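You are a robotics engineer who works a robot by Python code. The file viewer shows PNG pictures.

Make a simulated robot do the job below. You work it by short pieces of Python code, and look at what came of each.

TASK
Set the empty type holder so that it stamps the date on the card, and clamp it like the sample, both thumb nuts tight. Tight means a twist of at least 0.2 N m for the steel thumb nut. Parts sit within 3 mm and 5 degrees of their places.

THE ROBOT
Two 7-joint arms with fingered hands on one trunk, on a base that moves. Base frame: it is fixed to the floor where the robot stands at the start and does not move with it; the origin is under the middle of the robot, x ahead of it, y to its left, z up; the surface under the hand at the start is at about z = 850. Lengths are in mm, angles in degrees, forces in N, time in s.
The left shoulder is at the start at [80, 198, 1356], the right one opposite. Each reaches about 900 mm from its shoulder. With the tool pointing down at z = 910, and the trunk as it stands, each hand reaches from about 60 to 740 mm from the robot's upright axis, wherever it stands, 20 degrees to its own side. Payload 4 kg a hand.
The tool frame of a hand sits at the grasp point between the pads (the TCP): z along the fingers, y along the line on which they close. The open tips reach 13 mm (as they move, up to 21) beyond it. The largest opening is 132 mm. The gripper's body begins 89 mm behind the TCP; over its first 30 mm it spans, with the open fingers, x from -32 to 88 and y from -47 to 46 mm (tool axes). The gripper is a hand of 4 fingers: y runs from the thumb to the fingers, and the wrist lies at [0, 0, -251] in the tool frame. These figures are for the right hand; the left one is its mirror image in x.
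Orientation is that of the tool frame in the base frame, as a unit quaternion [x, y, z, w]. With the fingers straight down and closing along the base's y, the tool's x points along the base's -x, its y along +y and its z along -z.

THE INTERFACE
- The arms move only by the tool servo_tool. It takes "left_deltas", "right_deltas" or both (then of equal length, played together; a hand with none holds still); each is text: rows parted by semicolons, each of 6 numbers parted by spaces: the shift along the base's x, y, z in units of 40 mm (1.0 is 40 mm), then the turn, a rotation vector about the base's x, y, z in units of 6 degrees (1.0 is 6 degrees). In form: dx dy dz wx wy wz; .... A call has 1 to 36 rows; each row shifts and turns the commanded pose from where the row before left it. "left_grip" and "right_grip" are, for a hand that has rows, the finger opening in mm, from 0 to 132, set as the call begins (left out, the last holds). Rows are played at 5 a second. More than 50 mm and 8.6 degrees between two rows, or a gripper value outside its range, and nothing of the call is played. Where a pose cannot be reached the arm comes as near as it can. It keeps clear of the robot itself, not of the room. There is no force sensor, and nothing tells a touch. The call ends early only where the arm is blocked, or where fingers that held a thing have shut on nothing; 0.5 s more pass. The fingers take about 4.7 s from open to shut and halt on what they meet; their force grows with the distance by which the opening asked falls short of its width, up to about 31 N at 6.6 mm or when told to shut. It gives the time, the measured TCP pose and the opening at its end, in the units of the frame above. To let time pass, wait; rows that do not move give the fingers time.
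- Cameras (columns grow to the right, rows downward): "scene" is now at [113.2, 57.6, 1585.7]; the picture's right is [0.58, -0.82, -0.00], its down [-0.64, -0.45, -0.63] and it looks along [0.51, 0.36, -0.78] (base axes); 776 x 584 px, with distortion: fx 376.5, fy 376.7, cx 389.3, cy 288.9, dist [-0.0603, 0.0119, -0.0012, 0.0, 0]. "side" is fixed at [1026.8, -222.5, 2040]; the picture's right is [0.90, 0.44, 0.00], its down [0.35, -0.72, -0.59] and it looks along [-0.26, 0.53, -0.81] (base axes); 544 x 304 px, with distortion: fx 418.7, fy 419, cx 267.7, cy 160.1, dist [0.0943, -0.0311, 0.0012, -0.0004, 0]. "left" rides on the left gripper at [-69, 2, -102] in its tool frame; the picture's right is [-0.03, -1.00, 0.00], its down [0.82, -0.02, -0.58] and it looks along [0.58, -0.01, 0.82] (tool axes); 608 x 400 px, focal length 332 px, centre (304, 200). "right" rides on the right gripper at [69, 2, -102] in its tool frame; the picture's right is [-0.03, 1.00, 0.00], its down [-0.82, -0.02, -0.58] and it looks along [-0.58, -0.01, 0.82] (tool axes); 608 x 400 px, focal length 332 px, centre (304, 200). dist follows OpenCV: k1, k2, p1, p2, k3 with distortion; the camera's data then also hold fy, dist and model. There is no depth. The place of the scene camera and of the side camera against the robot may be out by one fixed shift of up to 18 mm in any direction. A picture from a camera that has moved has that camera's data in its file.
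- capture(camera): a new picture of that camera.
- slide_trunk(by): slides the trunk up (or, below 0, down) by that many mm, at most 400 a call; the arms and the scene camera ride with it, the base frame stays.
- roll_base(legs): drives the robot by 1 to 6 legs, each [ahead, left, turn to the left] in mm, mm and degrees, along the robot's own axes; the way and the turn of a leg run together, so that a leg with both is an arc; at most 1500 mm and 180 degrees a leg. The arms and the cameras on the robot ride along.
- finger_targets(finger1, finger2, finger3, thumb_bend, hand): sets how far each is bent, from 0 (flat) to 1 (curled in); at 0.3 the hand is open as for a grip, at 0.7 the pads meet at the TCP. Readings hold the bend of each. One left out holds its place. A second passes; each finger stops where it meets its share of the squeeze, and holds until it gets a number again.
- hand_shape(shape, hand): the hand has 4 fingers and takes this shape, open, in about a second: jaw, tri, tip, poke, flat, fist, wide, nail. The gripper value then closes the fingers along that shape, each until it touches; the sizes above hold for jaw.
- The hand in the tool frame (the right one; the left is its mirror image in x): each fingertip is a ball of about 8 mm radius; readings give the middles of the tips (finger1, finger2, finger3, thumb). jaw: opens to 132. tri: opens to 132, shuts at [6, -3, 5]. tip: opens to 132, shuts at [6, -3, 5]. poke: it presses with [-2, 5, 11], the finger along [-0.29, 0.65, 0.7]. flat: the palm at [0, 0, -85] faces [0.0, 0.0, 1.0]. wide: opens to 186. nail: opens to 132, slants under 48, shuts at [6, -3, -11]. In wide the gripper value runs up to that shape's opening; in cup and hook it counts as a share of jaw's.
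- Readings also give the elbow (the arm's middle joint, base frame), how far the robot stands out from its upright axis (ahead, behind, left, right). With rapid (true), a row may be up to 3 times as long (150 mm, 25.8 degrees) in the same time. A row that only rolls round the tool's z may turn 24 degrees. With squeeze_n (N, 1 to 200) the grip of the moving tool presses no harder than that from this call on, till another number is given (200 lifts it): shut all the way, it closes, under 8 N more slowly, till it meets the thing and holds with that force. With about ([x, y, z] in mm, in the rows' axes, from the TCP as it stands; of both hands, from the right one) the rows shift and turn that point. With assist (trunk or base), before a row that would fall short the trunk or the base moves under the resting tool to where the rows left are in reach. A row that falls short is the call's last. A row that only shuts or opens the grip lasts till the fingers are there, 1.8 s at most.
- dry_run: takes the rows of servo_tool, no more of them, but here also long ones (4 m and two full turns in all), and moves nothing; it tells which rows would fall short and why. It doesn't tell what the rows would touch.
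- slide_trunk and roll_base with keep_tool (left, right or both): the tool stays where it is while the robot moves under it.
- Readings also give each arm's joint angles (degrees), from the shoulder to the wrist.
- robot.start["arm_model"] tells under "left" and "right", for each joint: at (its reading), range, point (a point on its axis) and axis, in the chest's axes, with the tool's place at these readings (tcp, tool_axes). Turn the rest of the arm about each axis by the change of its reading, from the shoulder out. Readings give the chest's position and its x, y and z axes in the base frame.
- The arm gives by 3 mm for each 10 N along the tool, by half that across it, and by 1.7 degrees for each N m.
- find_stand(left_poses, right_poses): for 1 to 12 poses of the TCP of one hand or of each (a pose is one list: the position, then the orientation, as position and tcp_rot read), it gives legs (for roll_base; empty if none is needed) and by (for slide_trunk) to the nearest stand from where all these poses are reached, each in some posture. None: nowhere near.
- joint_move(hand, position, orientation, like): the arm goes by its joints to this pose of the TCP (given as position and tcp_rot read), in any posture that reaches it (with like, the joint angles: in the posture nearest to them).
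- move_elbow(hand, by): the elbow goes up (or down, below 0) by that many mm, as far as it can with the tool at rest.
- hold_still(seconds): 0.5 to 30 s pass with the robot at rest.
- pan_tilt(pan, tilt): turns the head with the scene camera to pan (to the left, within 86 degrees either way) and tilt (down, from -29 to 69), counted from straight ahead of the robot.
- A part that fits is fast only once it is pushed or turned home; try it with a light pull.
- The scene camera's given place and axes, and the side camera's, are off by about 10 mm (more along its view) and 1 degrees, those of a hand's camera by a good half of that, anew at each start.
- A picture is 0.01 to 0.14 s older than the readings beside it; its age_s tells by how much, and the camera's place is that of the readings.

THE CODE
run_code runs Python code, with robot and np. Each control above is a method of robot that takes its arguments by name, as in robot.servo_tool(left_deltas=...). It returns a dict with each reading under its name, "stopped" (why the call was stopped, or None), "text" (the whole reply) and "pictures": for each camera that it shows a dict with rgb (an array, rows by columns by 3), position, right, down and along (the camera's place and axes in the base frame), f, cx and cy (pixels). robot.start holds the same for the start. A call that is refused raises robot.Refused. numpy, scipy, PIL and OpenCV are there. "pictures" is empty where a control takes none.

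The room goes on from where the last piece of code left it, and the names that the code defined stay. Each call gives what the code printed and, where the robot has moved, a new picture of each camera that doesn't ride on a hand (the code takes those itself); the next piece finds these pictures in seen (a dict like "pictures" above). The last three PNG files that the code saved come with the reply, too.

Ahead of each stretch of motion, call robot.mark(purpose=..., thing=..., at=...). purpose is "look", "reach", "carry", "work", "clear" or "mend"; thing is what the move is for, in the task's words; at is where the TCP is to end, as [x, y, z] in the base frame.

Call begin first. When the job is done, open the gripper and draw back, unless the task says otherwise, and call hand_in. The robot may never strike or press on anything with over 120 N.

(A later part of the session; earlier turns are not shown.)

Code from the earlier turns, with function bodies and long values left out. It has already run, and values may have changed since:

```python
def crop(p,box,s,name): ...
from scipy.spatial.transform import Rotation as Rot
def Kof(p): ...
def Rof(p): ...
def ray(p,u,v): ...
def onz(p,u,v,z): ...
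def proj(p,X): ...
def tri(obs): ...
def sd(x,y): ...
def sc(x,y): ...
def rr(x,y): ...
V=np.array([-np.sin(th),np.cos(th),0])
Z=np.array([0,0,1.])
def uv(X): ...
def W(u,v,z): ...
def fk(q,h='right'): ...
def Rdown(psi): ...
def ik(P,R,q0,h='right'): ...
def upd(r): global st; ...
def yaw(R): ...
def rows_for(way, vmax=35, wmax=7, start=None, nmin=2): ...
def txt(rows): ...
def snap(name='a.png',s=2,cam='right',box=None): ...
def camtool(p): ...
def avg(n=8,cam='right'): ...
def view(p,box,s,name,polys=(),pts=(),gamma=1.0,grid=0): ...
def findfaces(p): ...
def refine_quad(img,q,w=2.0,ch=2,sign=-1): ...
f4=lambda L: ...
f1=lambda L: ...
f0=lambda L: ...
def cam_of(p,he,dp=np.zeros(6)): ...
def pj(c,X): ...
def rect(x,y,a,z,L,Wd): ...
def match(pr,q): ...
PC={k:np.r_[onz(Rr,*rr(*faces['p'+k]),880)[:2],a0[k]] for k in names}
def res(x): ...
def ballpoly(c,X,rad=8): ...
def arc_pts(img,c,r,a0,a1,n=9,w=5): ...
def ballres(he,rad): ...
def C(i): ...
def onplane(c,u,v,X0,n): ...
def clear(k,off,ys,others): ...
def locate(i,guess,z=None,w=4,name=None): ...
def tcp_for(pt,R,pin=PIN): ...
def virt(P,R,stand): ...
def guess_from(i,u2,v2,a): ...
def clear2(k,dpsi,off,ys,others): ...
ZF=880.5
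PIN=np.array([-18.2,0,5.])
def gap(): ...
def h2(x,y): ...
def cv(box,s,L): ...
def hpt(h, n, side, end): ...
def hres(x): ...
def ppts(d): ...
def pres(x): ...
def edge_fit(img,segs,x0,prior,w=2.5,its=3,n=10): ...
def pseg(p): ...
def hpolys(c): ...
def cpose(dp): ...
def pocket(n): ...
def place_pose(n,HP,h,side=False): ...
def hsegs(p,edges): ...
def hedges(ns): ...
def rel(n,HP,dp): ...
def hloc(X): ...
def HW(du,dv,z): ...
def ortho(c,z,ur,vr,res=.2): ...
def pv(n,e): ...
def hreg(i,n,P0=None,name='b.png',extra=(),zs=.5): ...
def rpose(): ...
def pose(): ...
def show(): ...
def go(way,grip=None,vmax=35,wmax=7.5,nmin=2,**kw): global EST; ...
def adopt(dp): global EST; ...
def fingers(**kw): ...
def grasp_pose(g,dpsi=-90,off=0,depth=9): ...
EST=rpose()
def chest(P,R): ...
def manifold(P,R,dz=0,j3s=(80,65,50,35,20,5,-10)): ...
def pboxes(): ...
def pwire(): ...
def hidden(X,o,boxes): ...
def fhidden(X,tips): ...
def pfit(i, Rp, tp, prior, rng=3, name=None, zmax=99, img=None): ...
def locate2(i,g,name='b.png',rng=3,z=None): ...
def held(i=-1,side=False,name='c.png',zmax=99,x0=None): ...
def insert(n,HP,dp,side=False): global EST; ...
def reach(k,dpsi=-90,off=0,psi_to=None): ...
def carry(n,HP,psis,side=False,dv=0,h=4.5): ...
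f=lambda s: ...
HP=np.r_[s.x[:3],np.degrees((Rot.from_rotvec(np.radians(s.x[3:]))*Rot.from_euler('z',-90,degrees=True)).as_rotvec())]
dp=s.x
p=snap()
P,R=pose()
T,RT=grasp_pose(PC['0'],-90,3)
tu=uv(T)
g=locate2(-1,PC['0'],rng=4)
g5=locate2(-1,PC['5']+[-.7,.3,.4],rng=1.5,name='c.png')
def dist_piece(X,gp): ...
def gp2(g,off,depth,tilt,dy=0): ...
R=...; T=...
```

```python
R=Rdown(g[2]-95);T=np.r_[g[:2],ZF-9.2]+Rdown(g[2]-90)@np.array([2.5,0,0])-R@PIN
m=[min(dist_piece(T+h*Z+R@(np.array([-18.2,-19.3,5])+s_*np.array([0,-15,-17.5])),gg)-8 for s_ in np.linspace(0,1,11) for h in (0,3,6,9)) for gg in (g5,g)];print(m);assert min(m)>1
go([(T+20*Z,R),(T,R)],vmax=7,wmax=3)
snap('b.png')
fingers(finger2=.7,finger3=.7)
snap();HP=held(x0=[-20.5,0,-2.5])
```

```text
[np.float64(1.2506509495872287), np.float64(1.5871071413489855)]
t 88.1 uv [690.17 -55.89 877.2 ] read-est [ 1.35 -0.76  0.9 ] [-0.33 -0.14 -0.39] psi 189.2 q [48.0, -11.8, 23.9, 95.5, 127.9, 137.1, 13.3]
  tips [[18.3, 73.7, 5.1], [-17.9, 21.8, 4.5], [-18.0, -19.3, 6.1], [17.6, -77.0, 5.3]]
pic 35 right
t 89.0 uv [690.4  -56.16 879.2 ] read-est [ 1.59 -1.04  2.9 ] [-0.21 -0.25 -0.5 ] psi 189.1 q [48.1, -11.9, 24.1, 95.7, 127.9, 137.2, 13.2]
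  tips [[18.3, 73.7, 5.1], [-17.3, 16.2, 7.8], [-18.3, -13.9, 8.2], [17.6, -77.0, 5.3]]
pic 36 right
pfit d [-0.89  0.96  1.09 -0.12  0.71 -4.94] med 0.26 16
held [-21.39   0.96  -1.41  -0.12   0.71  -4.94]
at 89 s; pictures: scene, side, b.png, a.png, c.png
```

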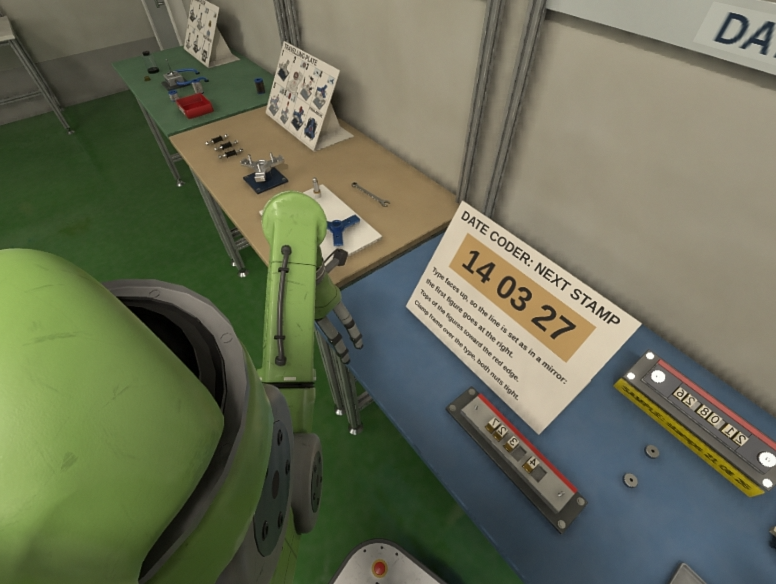

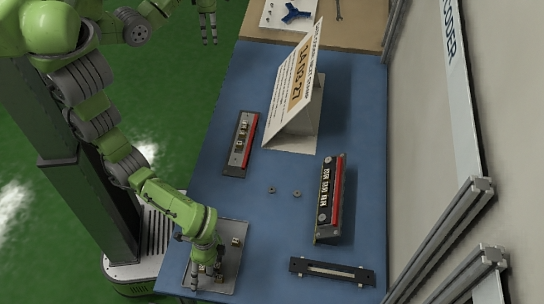

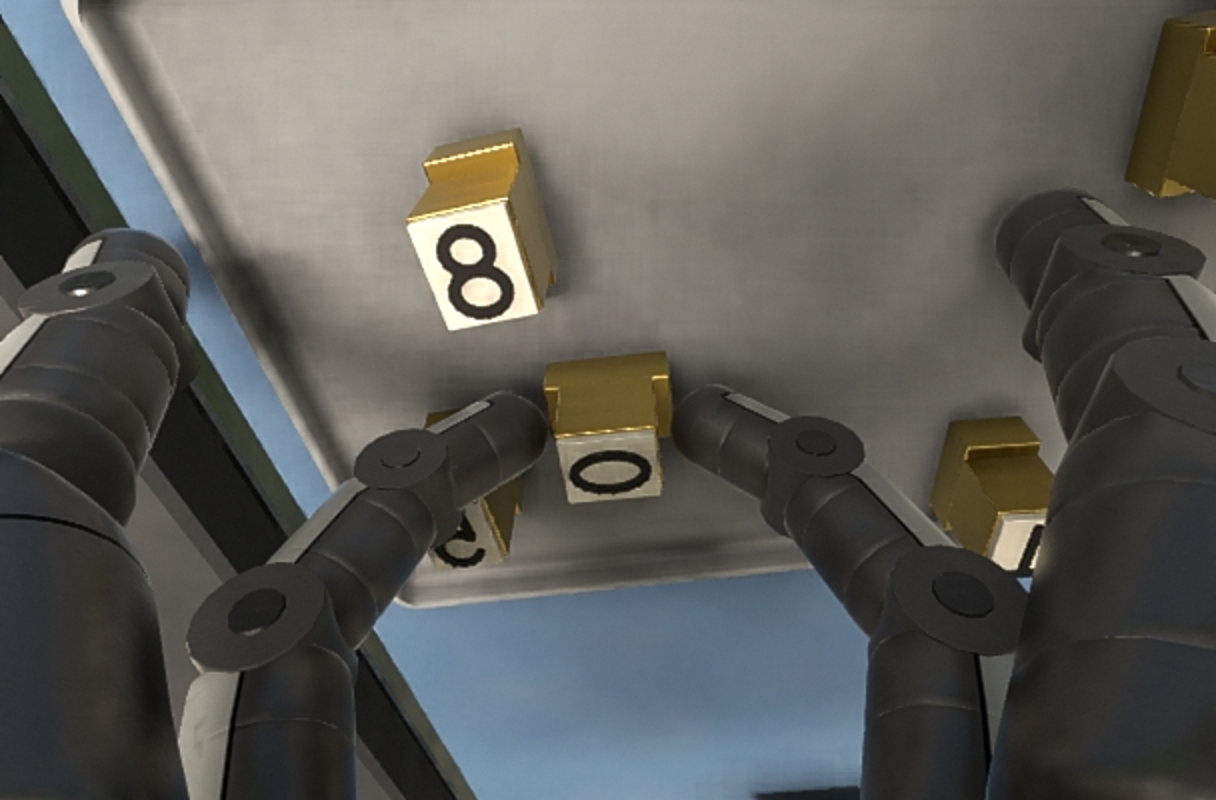

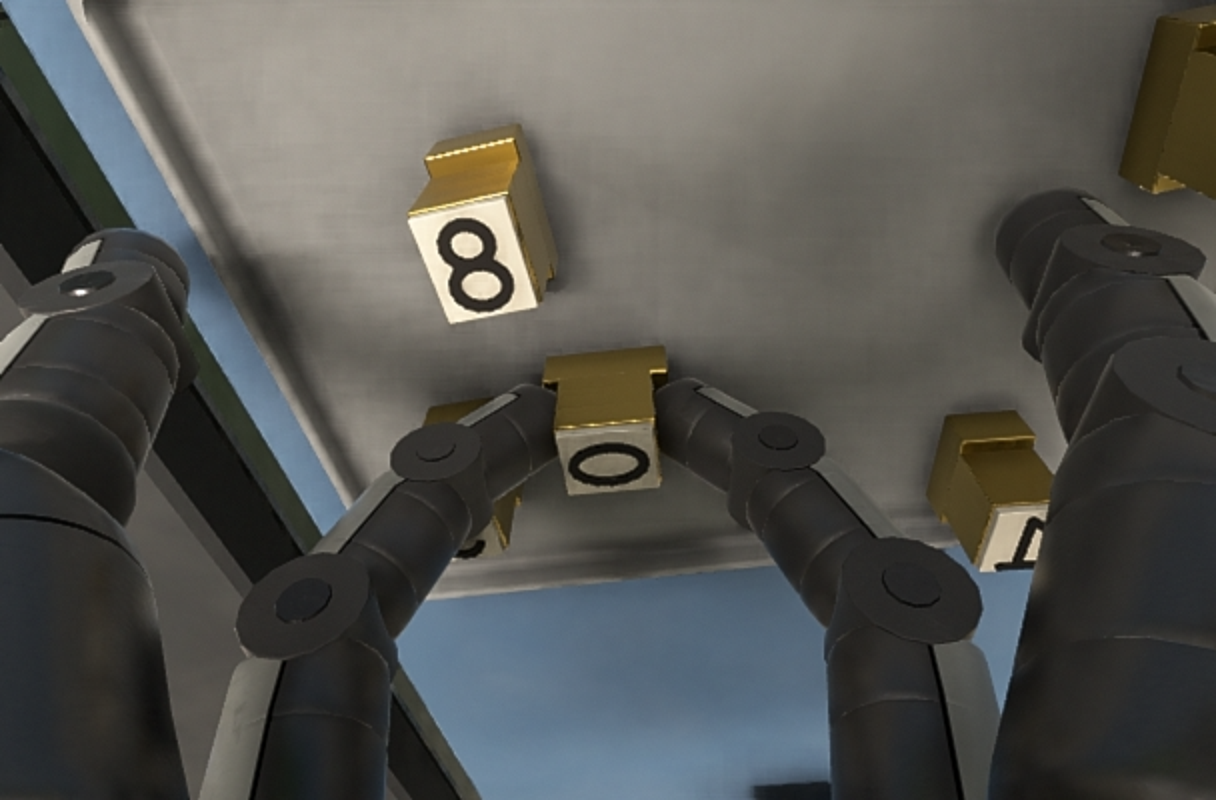

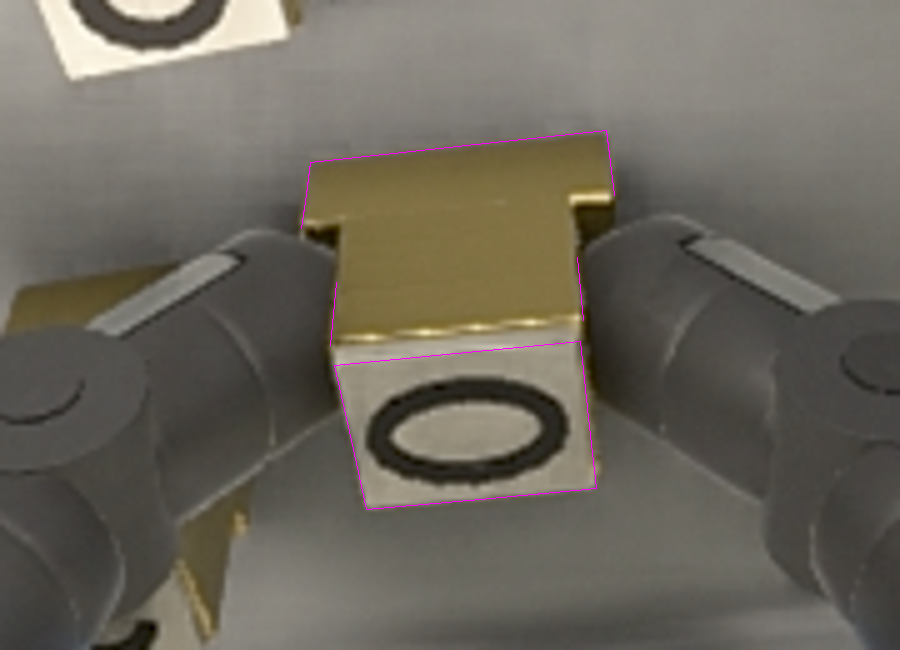

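```python
def gom(parts,**kw):
    global EST
    rows=[];cur=pose()
    for way,vm,wm in parts: rows+=rows_for(way,vm,wm,start=cur);cur=(np.array(way[-1][0],float),way[-1][1])
    t=robot.dry_run(right_deltas=txt(rows))['text']
    if 'every row is in reach' not in t: raise RuntimeError(t)
    r=upd(robot.servo_tool(right_deltas=txt(rows),**kw));EST=cur;show()
    if r.get('stopped') or np.linalg.norm(rpose()[0]-EST[0])>7: raise RuntimeError(r['text'])
    return r
robot.mark(purpose='carry',thing='type 0',at=place_pose(2,HP,-7.5)[0].tolist())
P,R=pose();Tp,Rp=place_pose(2,HP,5.5);Tp=Tp-1.5*V;p0=yaw(R);p1=yaw(Rp);f=lambda s:Rdown(p0+s*(p1-p0))
gom([([(np.r_[P[:2],912],R),(np.r_[P[:2],925]+W(2,12,0),f(.04)),(W(720,150,930),f(.48)),(W(708,270,935),f(.8)),(np.r_[Tp[:2],934]+W(1,-3,0),Rp)],30,7.5),([(Tp+14*Z,Rp),(Tp,Rp)],12,7.5)])
snap()
def held2(HP,i=-1,name='c.png',zmax=99):
    Rp,tp=pfit(i,Rot.from_rotvec(np.radians(HP[3:])).as_matrix(),HP[:3],[2,2,1.,3,3,4],1.5,name,zmax)
    h=np.r_[tp,np.degrees(Rot.from_matrix(Rp).as_rotvec())];print('held',h);return h
HP=held2(HP);dp=hreg(-1,2);rel(2,HP,dp)
```

```text
t 93.7 uv [683.08 378.94 912.5 ] read-est [ 1.7  -0.85  2.43] [ 0.19 -0.2  -0.39] psi 281.1 q [-25.8, -7.7, 31.5, 87.4, 124.4, 142.7, -8.7]
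  tips [[18.3, 73.7, 5.1], [-17.3, 16.2, 7.8], [-18.3, -13.9, 8.2], [17.6, -77.0, 5.3]]
pic 37 right
pfit d [ 0.47 -0.04  0.13 -0.62 -0.38  0.02] med 0.36 15
held [-20.92   0.92  -1.28  -0.73   0.31  -4.92]
dp [ 1.05 -0.04  1.62 -0.22 -0.08 -0.36] med 0.26
foot - pocket (u,v,z) [ 0.85 -2.21  6.9 ] yaw -0.38 tilt [-0.6   0.02]
at 94 s; pictures: scene, side, a.png, c.png, b.png
```

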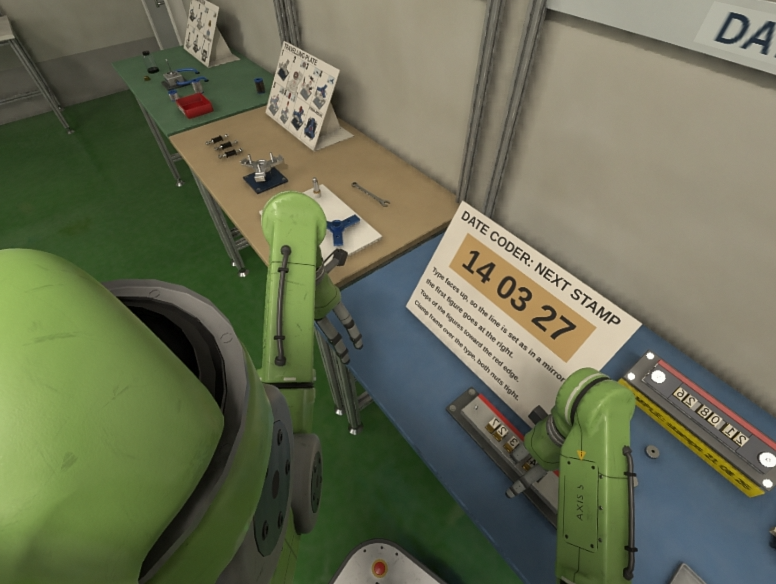

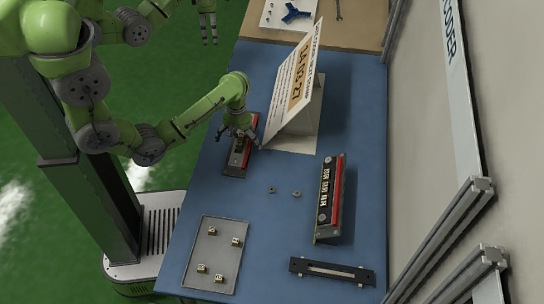

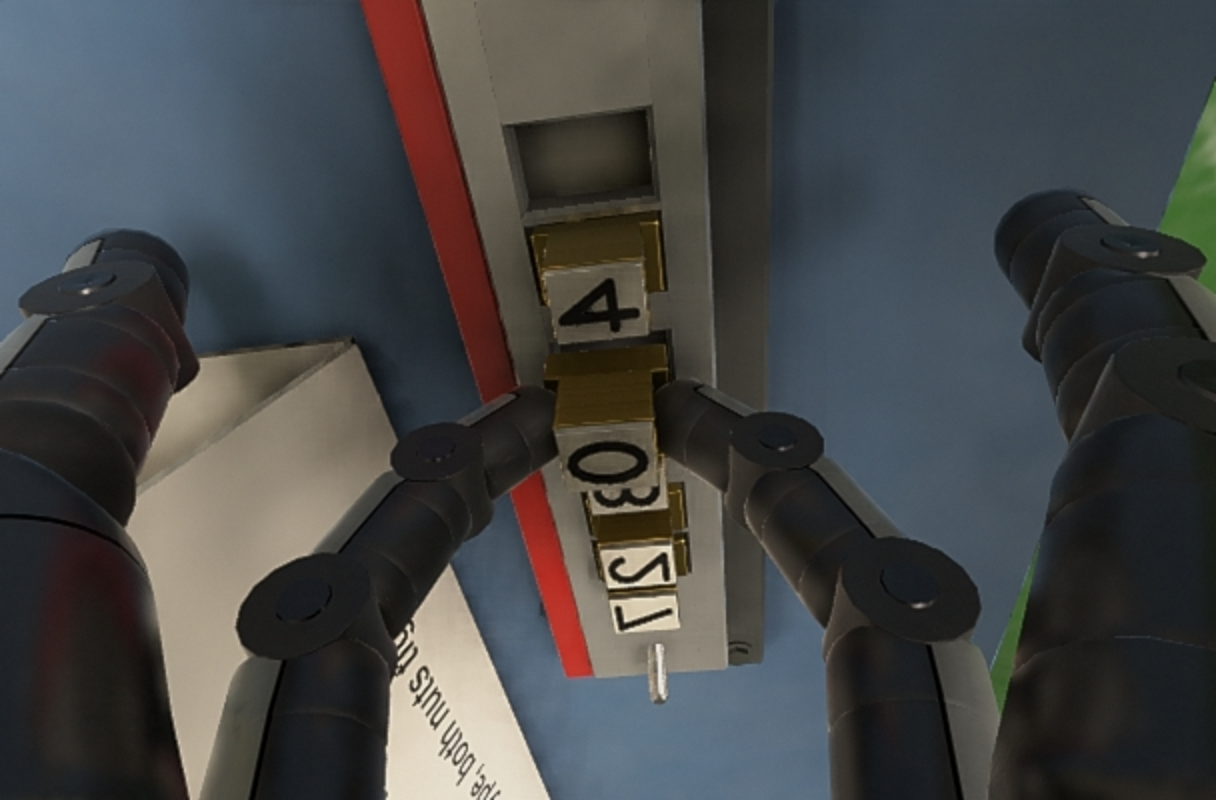

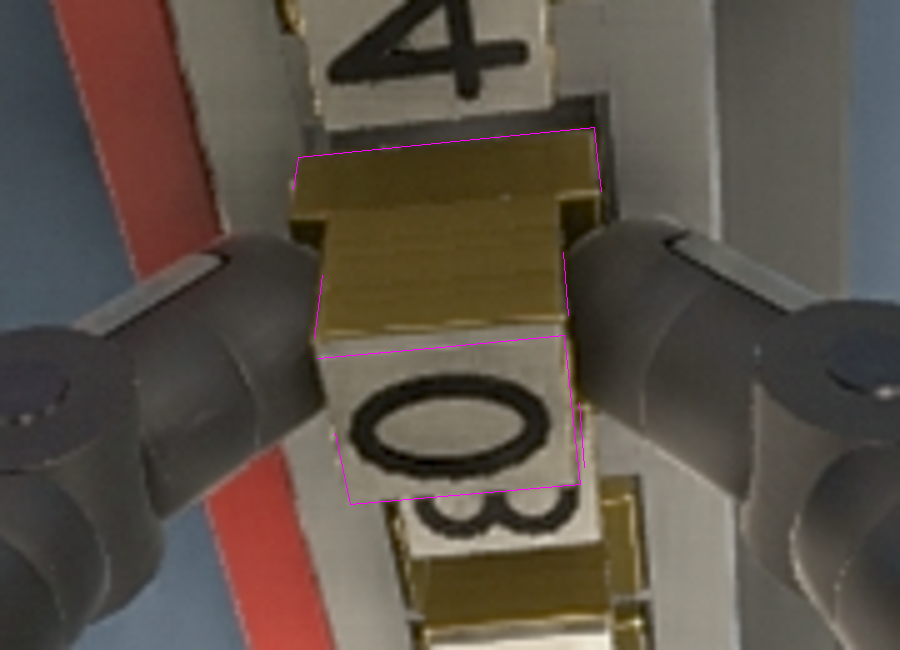

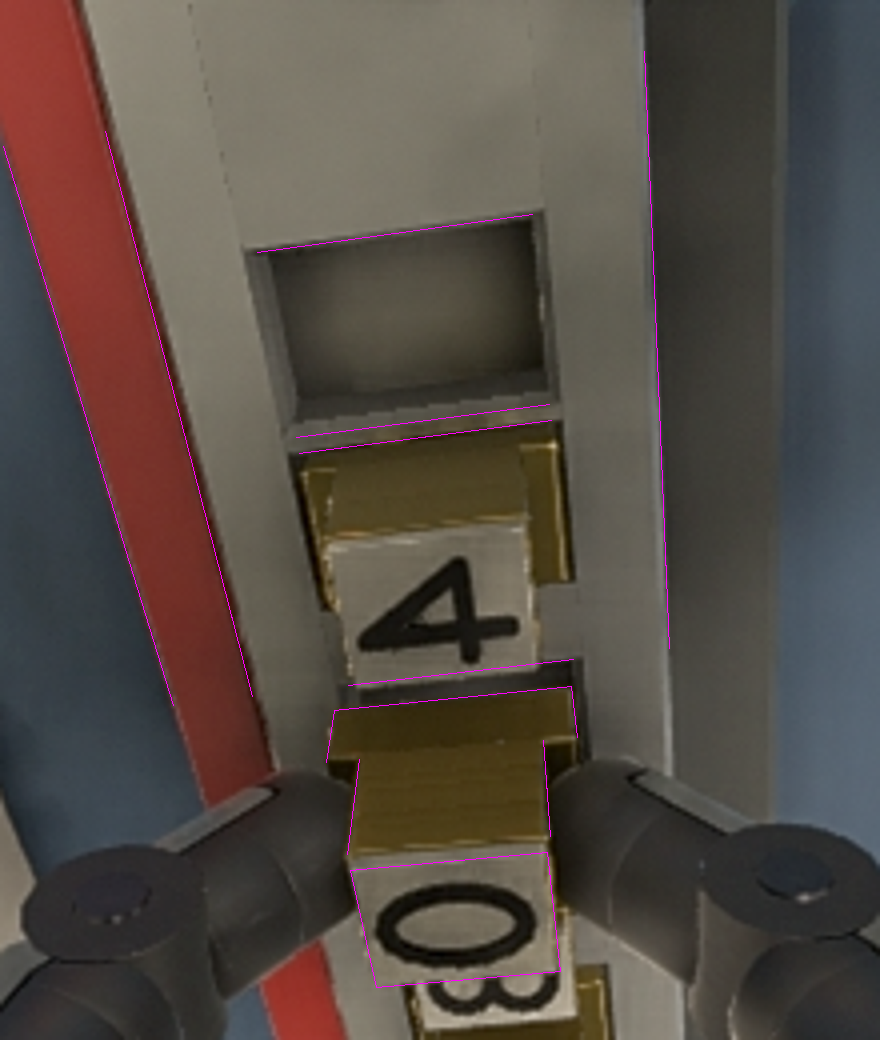

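```python
insert(2,HP,dp)
snap();h2_=held2(HP,zmax=19,name=None);dp=hreg(-1,2,zs=1);rel(2,h2_,dp)
print(clear2('1',-90,36,[-77,-66,-57,-49,-40,74],set('685')),PC['1'],PC['6'])
```

```text
t 95.4 uv [682.24 381.47 897.  ] read-est [ 0.85 -0.29 -0.45] [ 0.66 -0.15  0.08] psi 281.6 q [-26.6, -7.0, 28.5, 87.8, 127.3, 138.1, -5.2]
  tips [[18.3, 73.7, 5.1], [-17.3, 16.2, 7.8], [-18.0, -15.5, 7.2], [17.6, -77.0, 5.3]]
pic 38 right
pfit d [ 0.78 -0.21 -0.67  1.45 -1.7   1.26] med 0.21 11
held [-20.13   0.71  -1.95   0.79  -1.33  -3.67]
dp [-0.43 -0.15  0.25 -0.04  0.07  0.25] med 0.52
foot - pocket (u,v,z) [ 0.34 -0.04 -6.47] yaw -0.97 tilt [1.01 1.92]
[ 3.  4. 10. 17. 25. 99.] [708.44 231.91 192.36] [626.54 230.98 198.78]
at 95 s; pictures: scene, side, a.png, b.png
```

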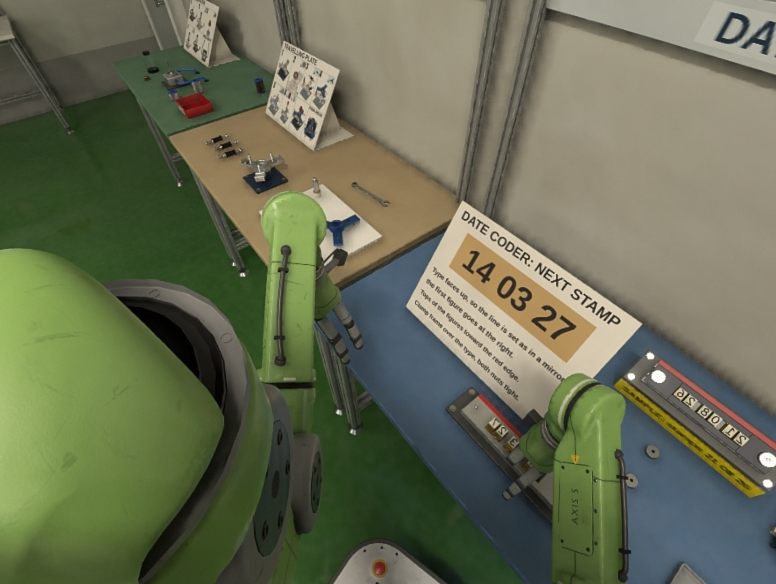

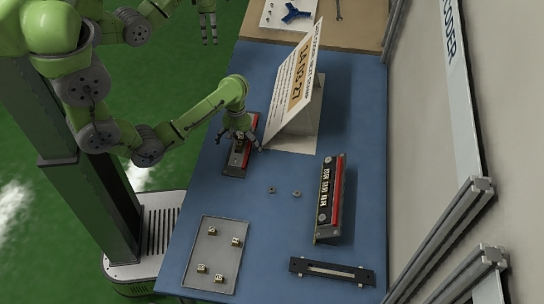

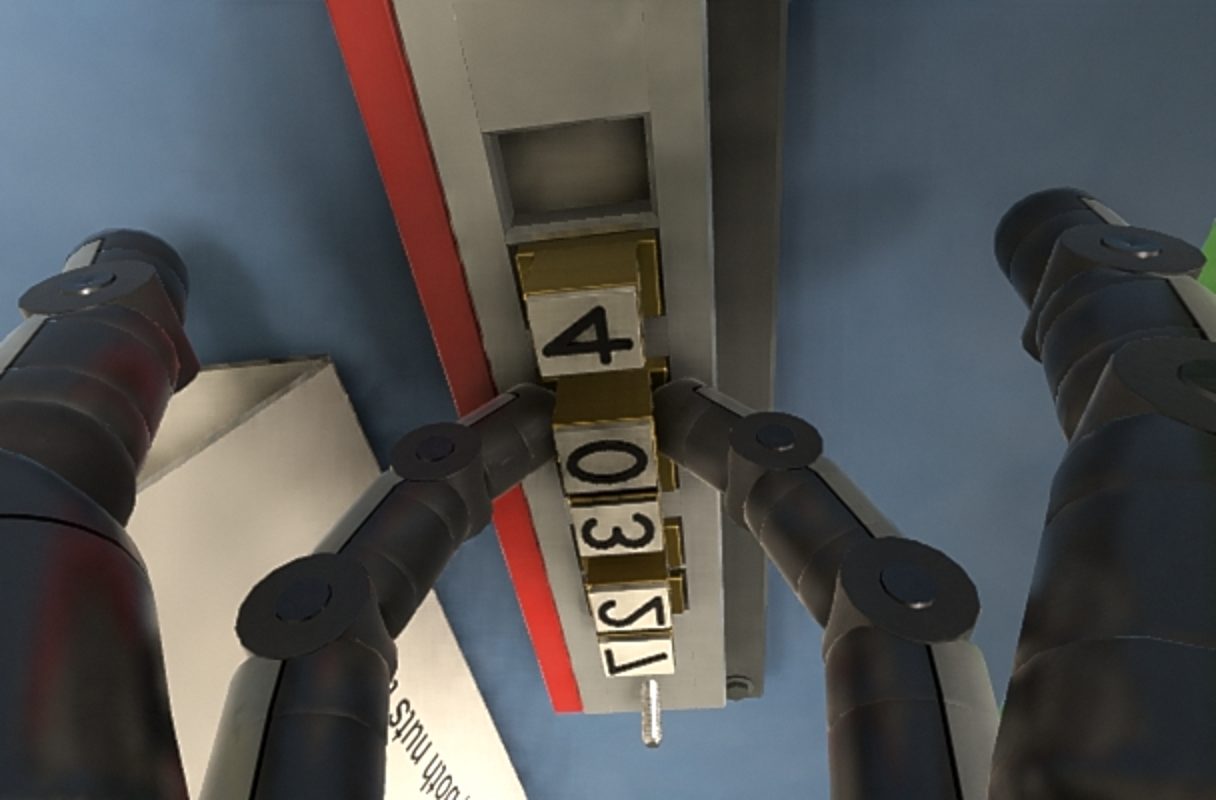

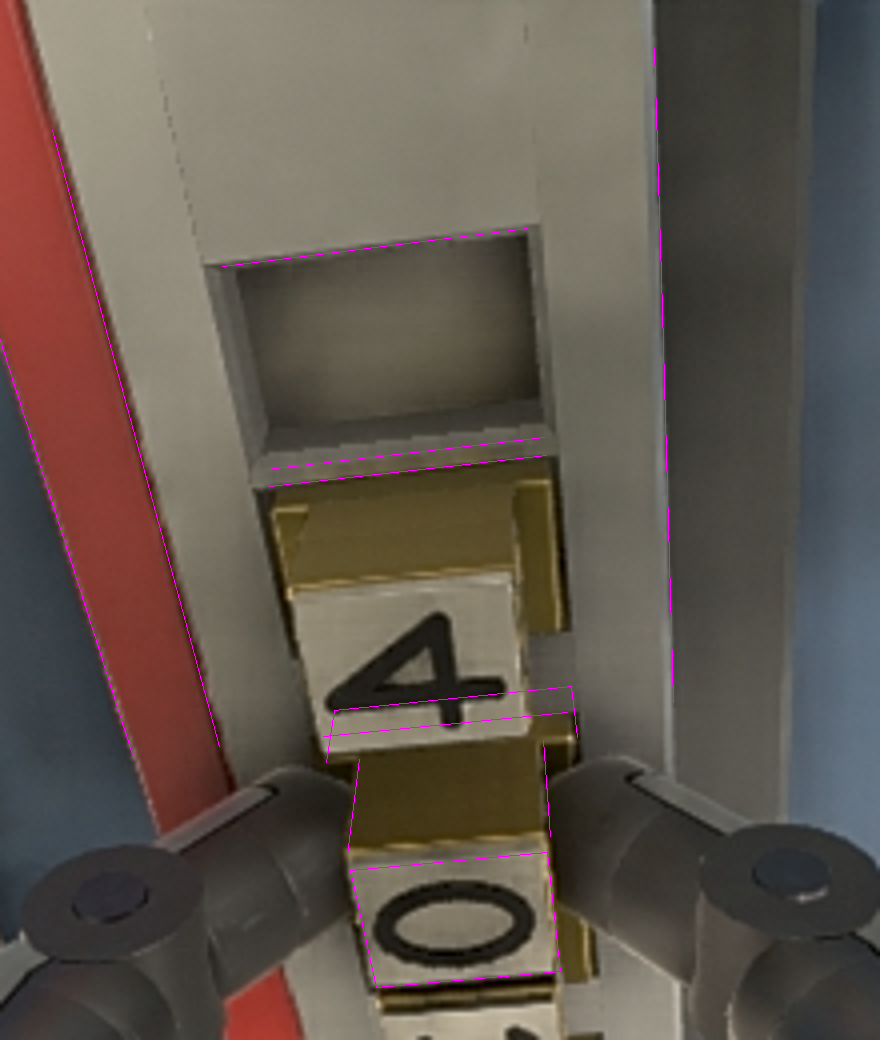

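```python
adopt(dp)
robot.mark(purpose='clear',thing='type 0',at=(pose()[0]+22*Z).tolist())
fingers(finger2=.615,finger3=.615,thumb_bend=.45)
snap('c.png')
reach('1')
snap();g=locate2(-1,PC['1'],rng=4)
```

```text
t 96.3 uv [681.9  381.36 897.  ] read-est [ 0.96 -0.37 -0.7 ] [ 0.68 -0.06 -0.17] psi 281.6 q [-26.5, -7.1, 28.5, 87.8, 127.3, 138.1, -5.3]
  tips [[18.3, 73.7, 5.1], [-18.2, 24.0, 5.9], [-18.0, -22.5, 6.2], [17.7, -50.4, 6.2]]
pic 39 right
t 102.2 uv [747.25  43.79 902.8 ] read-est [ 1.1  -0.72  0.3 ] [-0.5   0.11 -0.18] psi 102.2 q [28.7, -0.2, 8.8, 105.3, 116.6, 151.2, 108.5]
  tips [[18.3, 73.7, 5.1], [-17.8, 23.2, 5.0], [-17.4, -22.5, 4.7], [18.3, -49.9, 6.6]]
pic 40 right
pfit d [-3.11 -0.58  0.21 -0.4   0.35 -0.42] med 0.23 22
piece [708.54 228.75 192.79] z 880.3 d [ 0.1  -3.17  0.42]
at 102 s; pictures: scene, side, c.png, a.png, b.png
```

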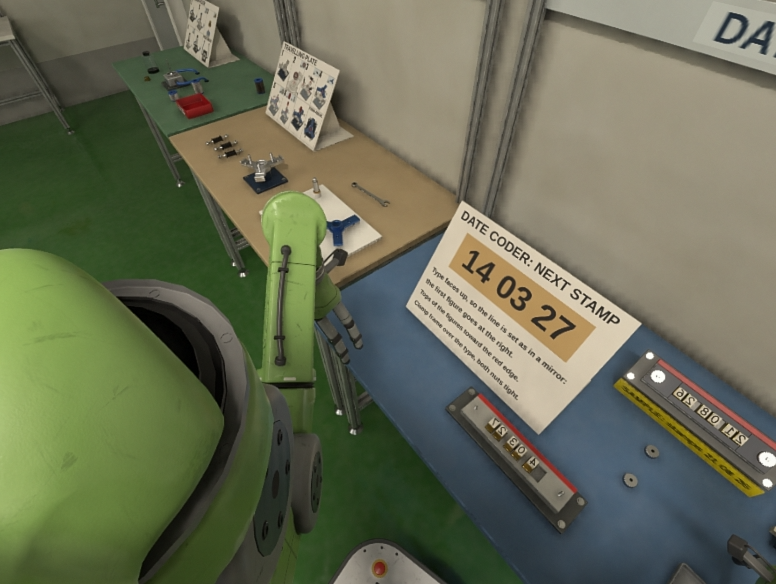

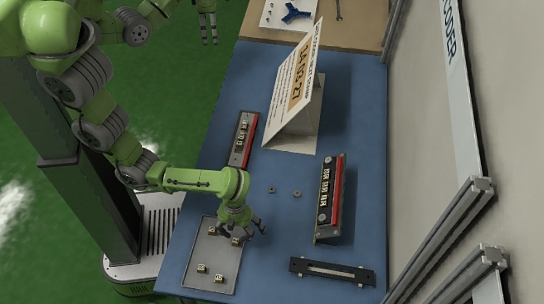

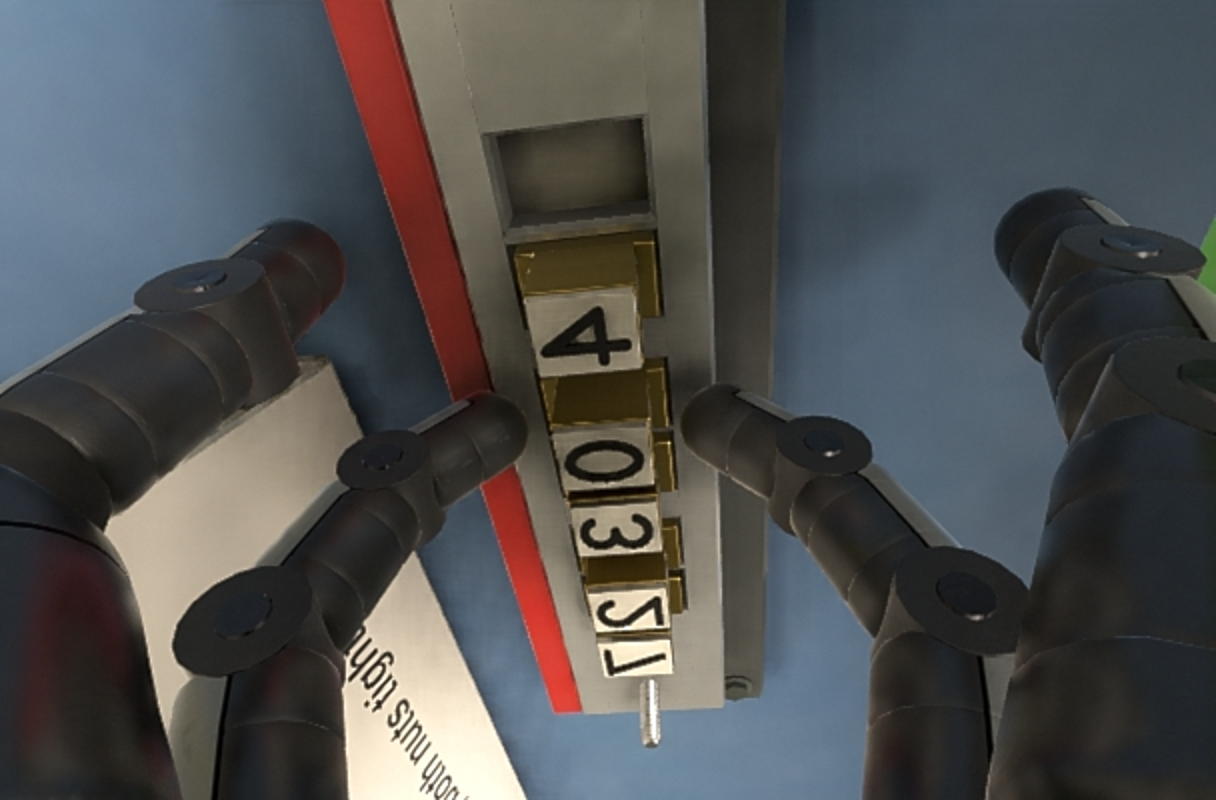

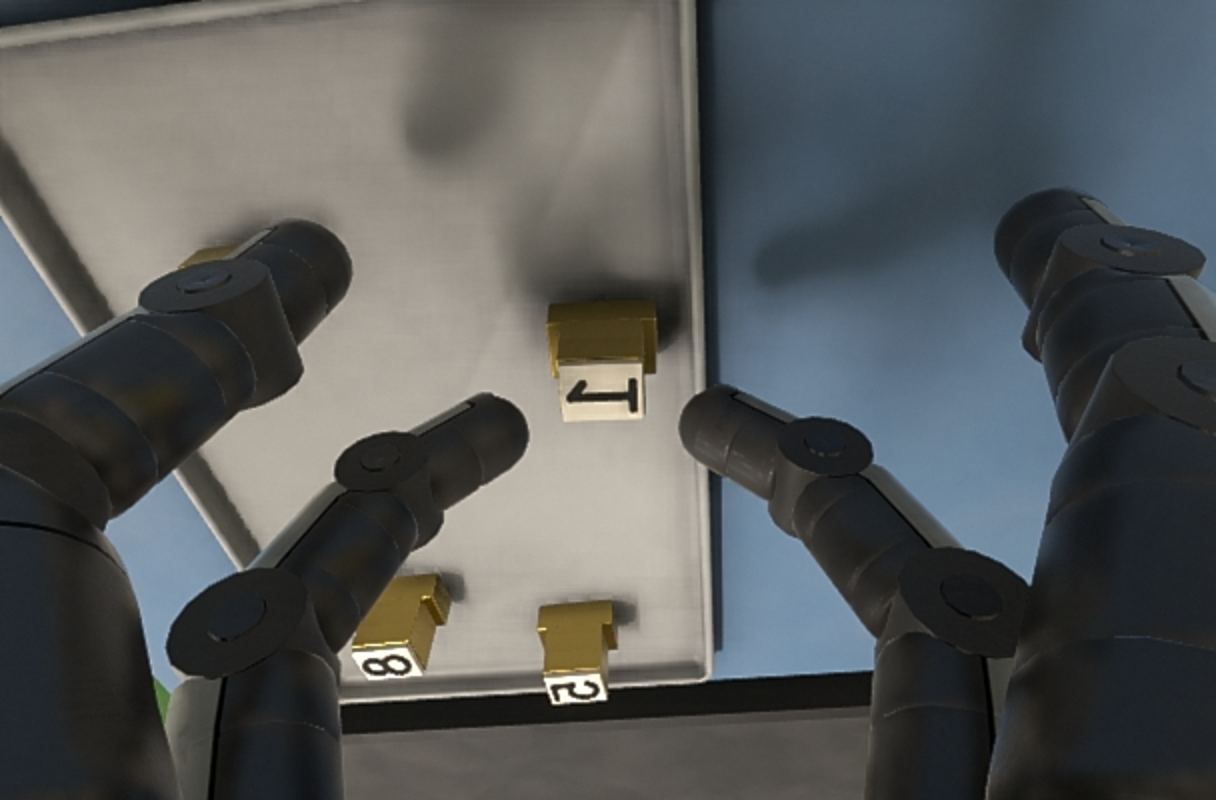

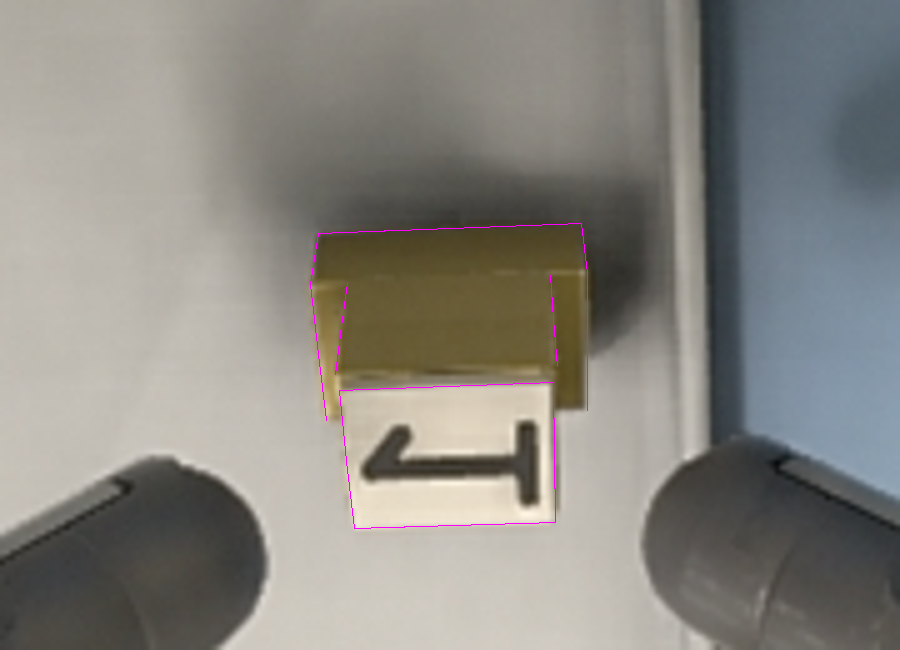

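```python
PC['1']=g
T,RT=grasp_pose(g,depth=9.6)
m=min(dist_piece(T+RT@(np.array([18,-50,5])+s_*np.array([0,-10,-22])),PC['6'])-8 for s_ in np.linspace(0,1,11));print(m);assert m>4
go([(T+19*Z,RT),(T,RT)],vmax=10)
fingers(finger2=.7,finger3=.7)
snap();HP=held()
```

```text
8.921203634982582
t 103.5 uv [746.09  41.94 876.1 ] read-est [0.86 0.49 0.2 ] [-0.61  0.34 -0.03] psi 102.8 q [29.2, 1.0, 4.3, 104.1, 124.5, 141.3, 115.5]
  tips [[18.3, 73.7, 5.1], [-18.0, 23.0, 5.2], [-17.4, -22.5, 4.7], [18.3, -49.9, 6.6]]
t 104.7 uv [746.55  41.71 877.2 ] read-est [1.31 0.25 1.3 ] [-0.75  0.16 -0.12] psi 102.7 q [29.1, 1.1, 4.5, 104.1, 124.0, 141.6, 115.2]
  tips [[18.3, 73.7, 5.1], [-18.2, 19.6, 8.4], [-18.4, -10.8, 7.1], [18.3, -49.9, 6.6]]
pic 41 right
pfit d [-0.75 -0.01  0.27 -0.66  1.1  -0.42] med 0.18 16
held [-19.05  -0.01  -2.23  -0.66   1.1   -0.42]
at 105 s; pictures: scene, side, a.png, c.png
```

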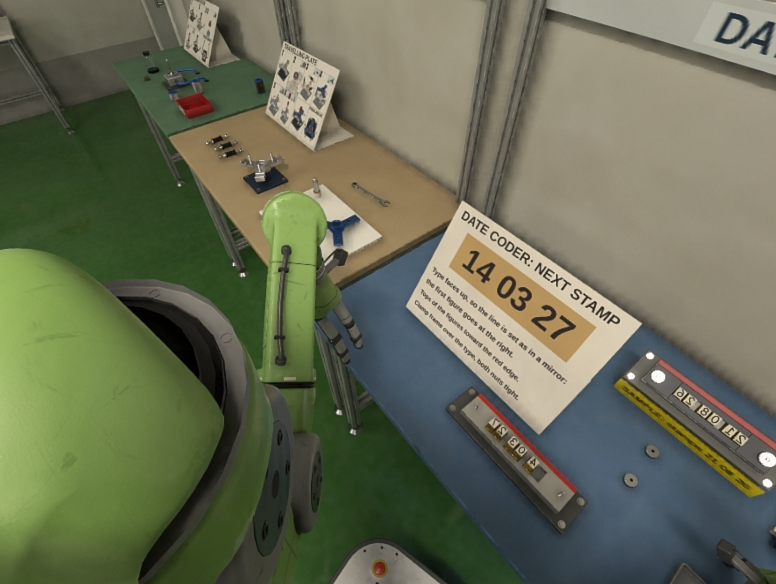

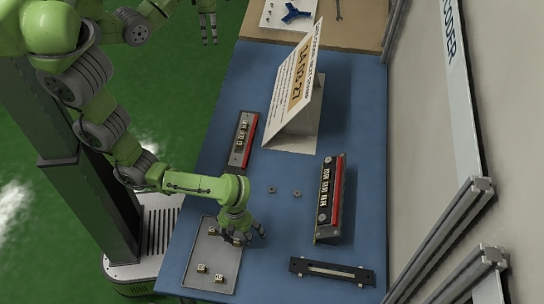

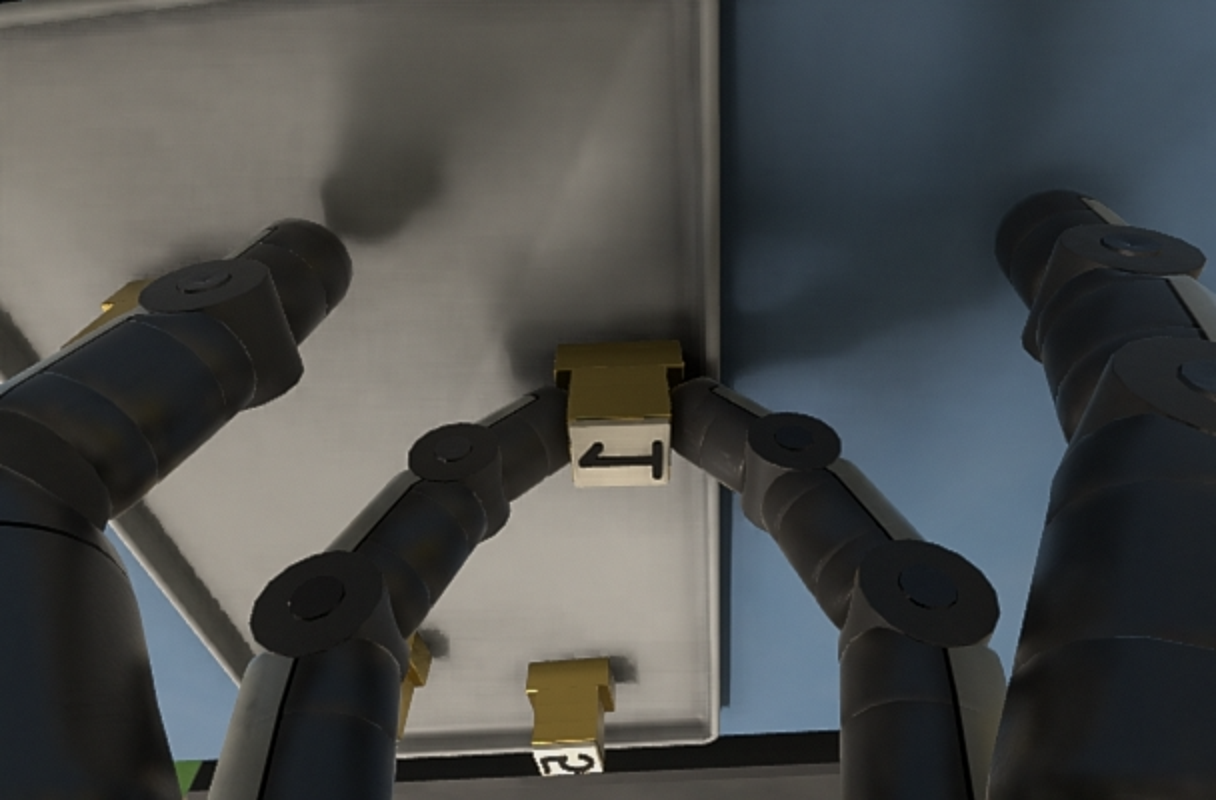

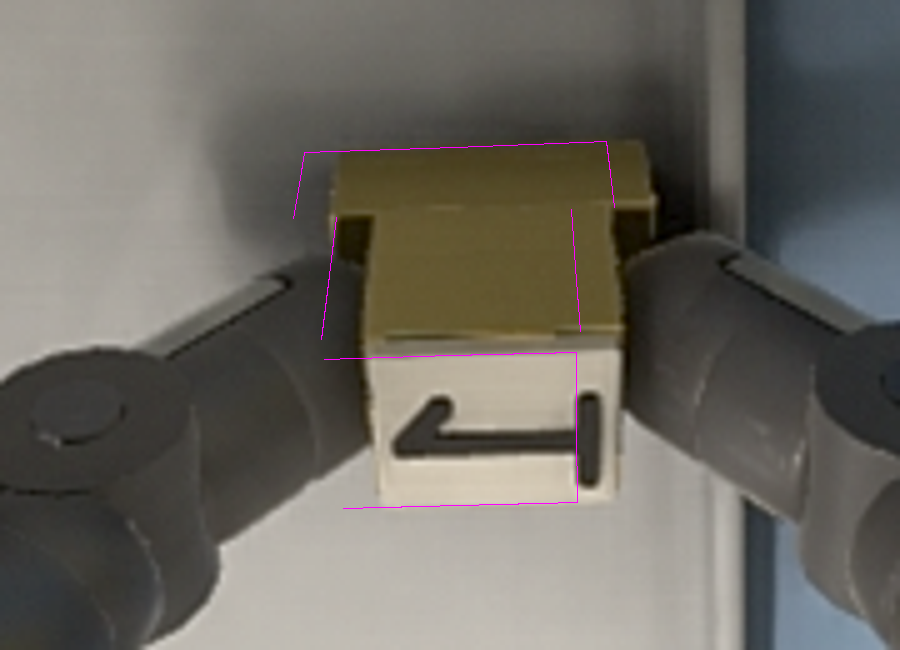

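```python
HP=held(x0=[-19,3,-2.3],name=None)
robot.mark(purpose='carry',thing='type 1',at=place_pose(0,HP,-7.5)[0].tolist())
P,R=pose();Tp,Rp=place_pose(0,HP,5);Tp=Tp-2*V;p0=yaw(R);p1=yaw(Rp);f=lambda s:Rdown(p0+s*(p1-p0))
gom([([(np.r_[P[:2],900],R),(np.r_[P[:2],920]+W(0,12,0),f(.04)),(W(728,170,928),f(.48)),(W(705,270,932),f(.8)),(np.r_[Tp[:2],928]+W(1,-4,0),Rp)],28,8),([(Tp+10*Z,Rp),(Tp,Rp)],12,7.5)])
snap()
HP=held2(HP);dp=hreg(-1,0);rel(0,HP,dp)
```

```text
pfit d [ 0.45  0.02 -0.52 -0.89  0.9  -0.02] med 0.20 17
held [-18.55   3.02  -2.82  -0.89   0.9   -0.02]
t 110.6 uv [686.94 334.63 907.5 ] read-est [ 1.35  0.48 -0.68] [ 0.45  0.01 -0.07] psi 286.4 q [-19.8, -15.2, 35.1, 90.3, 127.4, 138.9, -17.1]
  tips [[18.3, 73.7, 5.1], [-17.7, 19.7, 7.7], [-18.4, -10.8, 7.1], [18.3, -49.9, 6.6]]
pic 42 right
pfit d [ 0.14  1.58  0.5   1.54  0.09 -0.23] med 0.22 17
held [-18.41   4.6   -2.33   0.65   0.99  -0.24]
dp [ 0.95  0.03 -0.46  0.04  0.03 -0.02] med 0.16
foot - pocket (u,v,z) [ 0.12 -2.4   4.05] yaw 0.18 tilt [1.48 0.39]
at 111 s; pictures: scene, side, a.png, c.png, b.png
```

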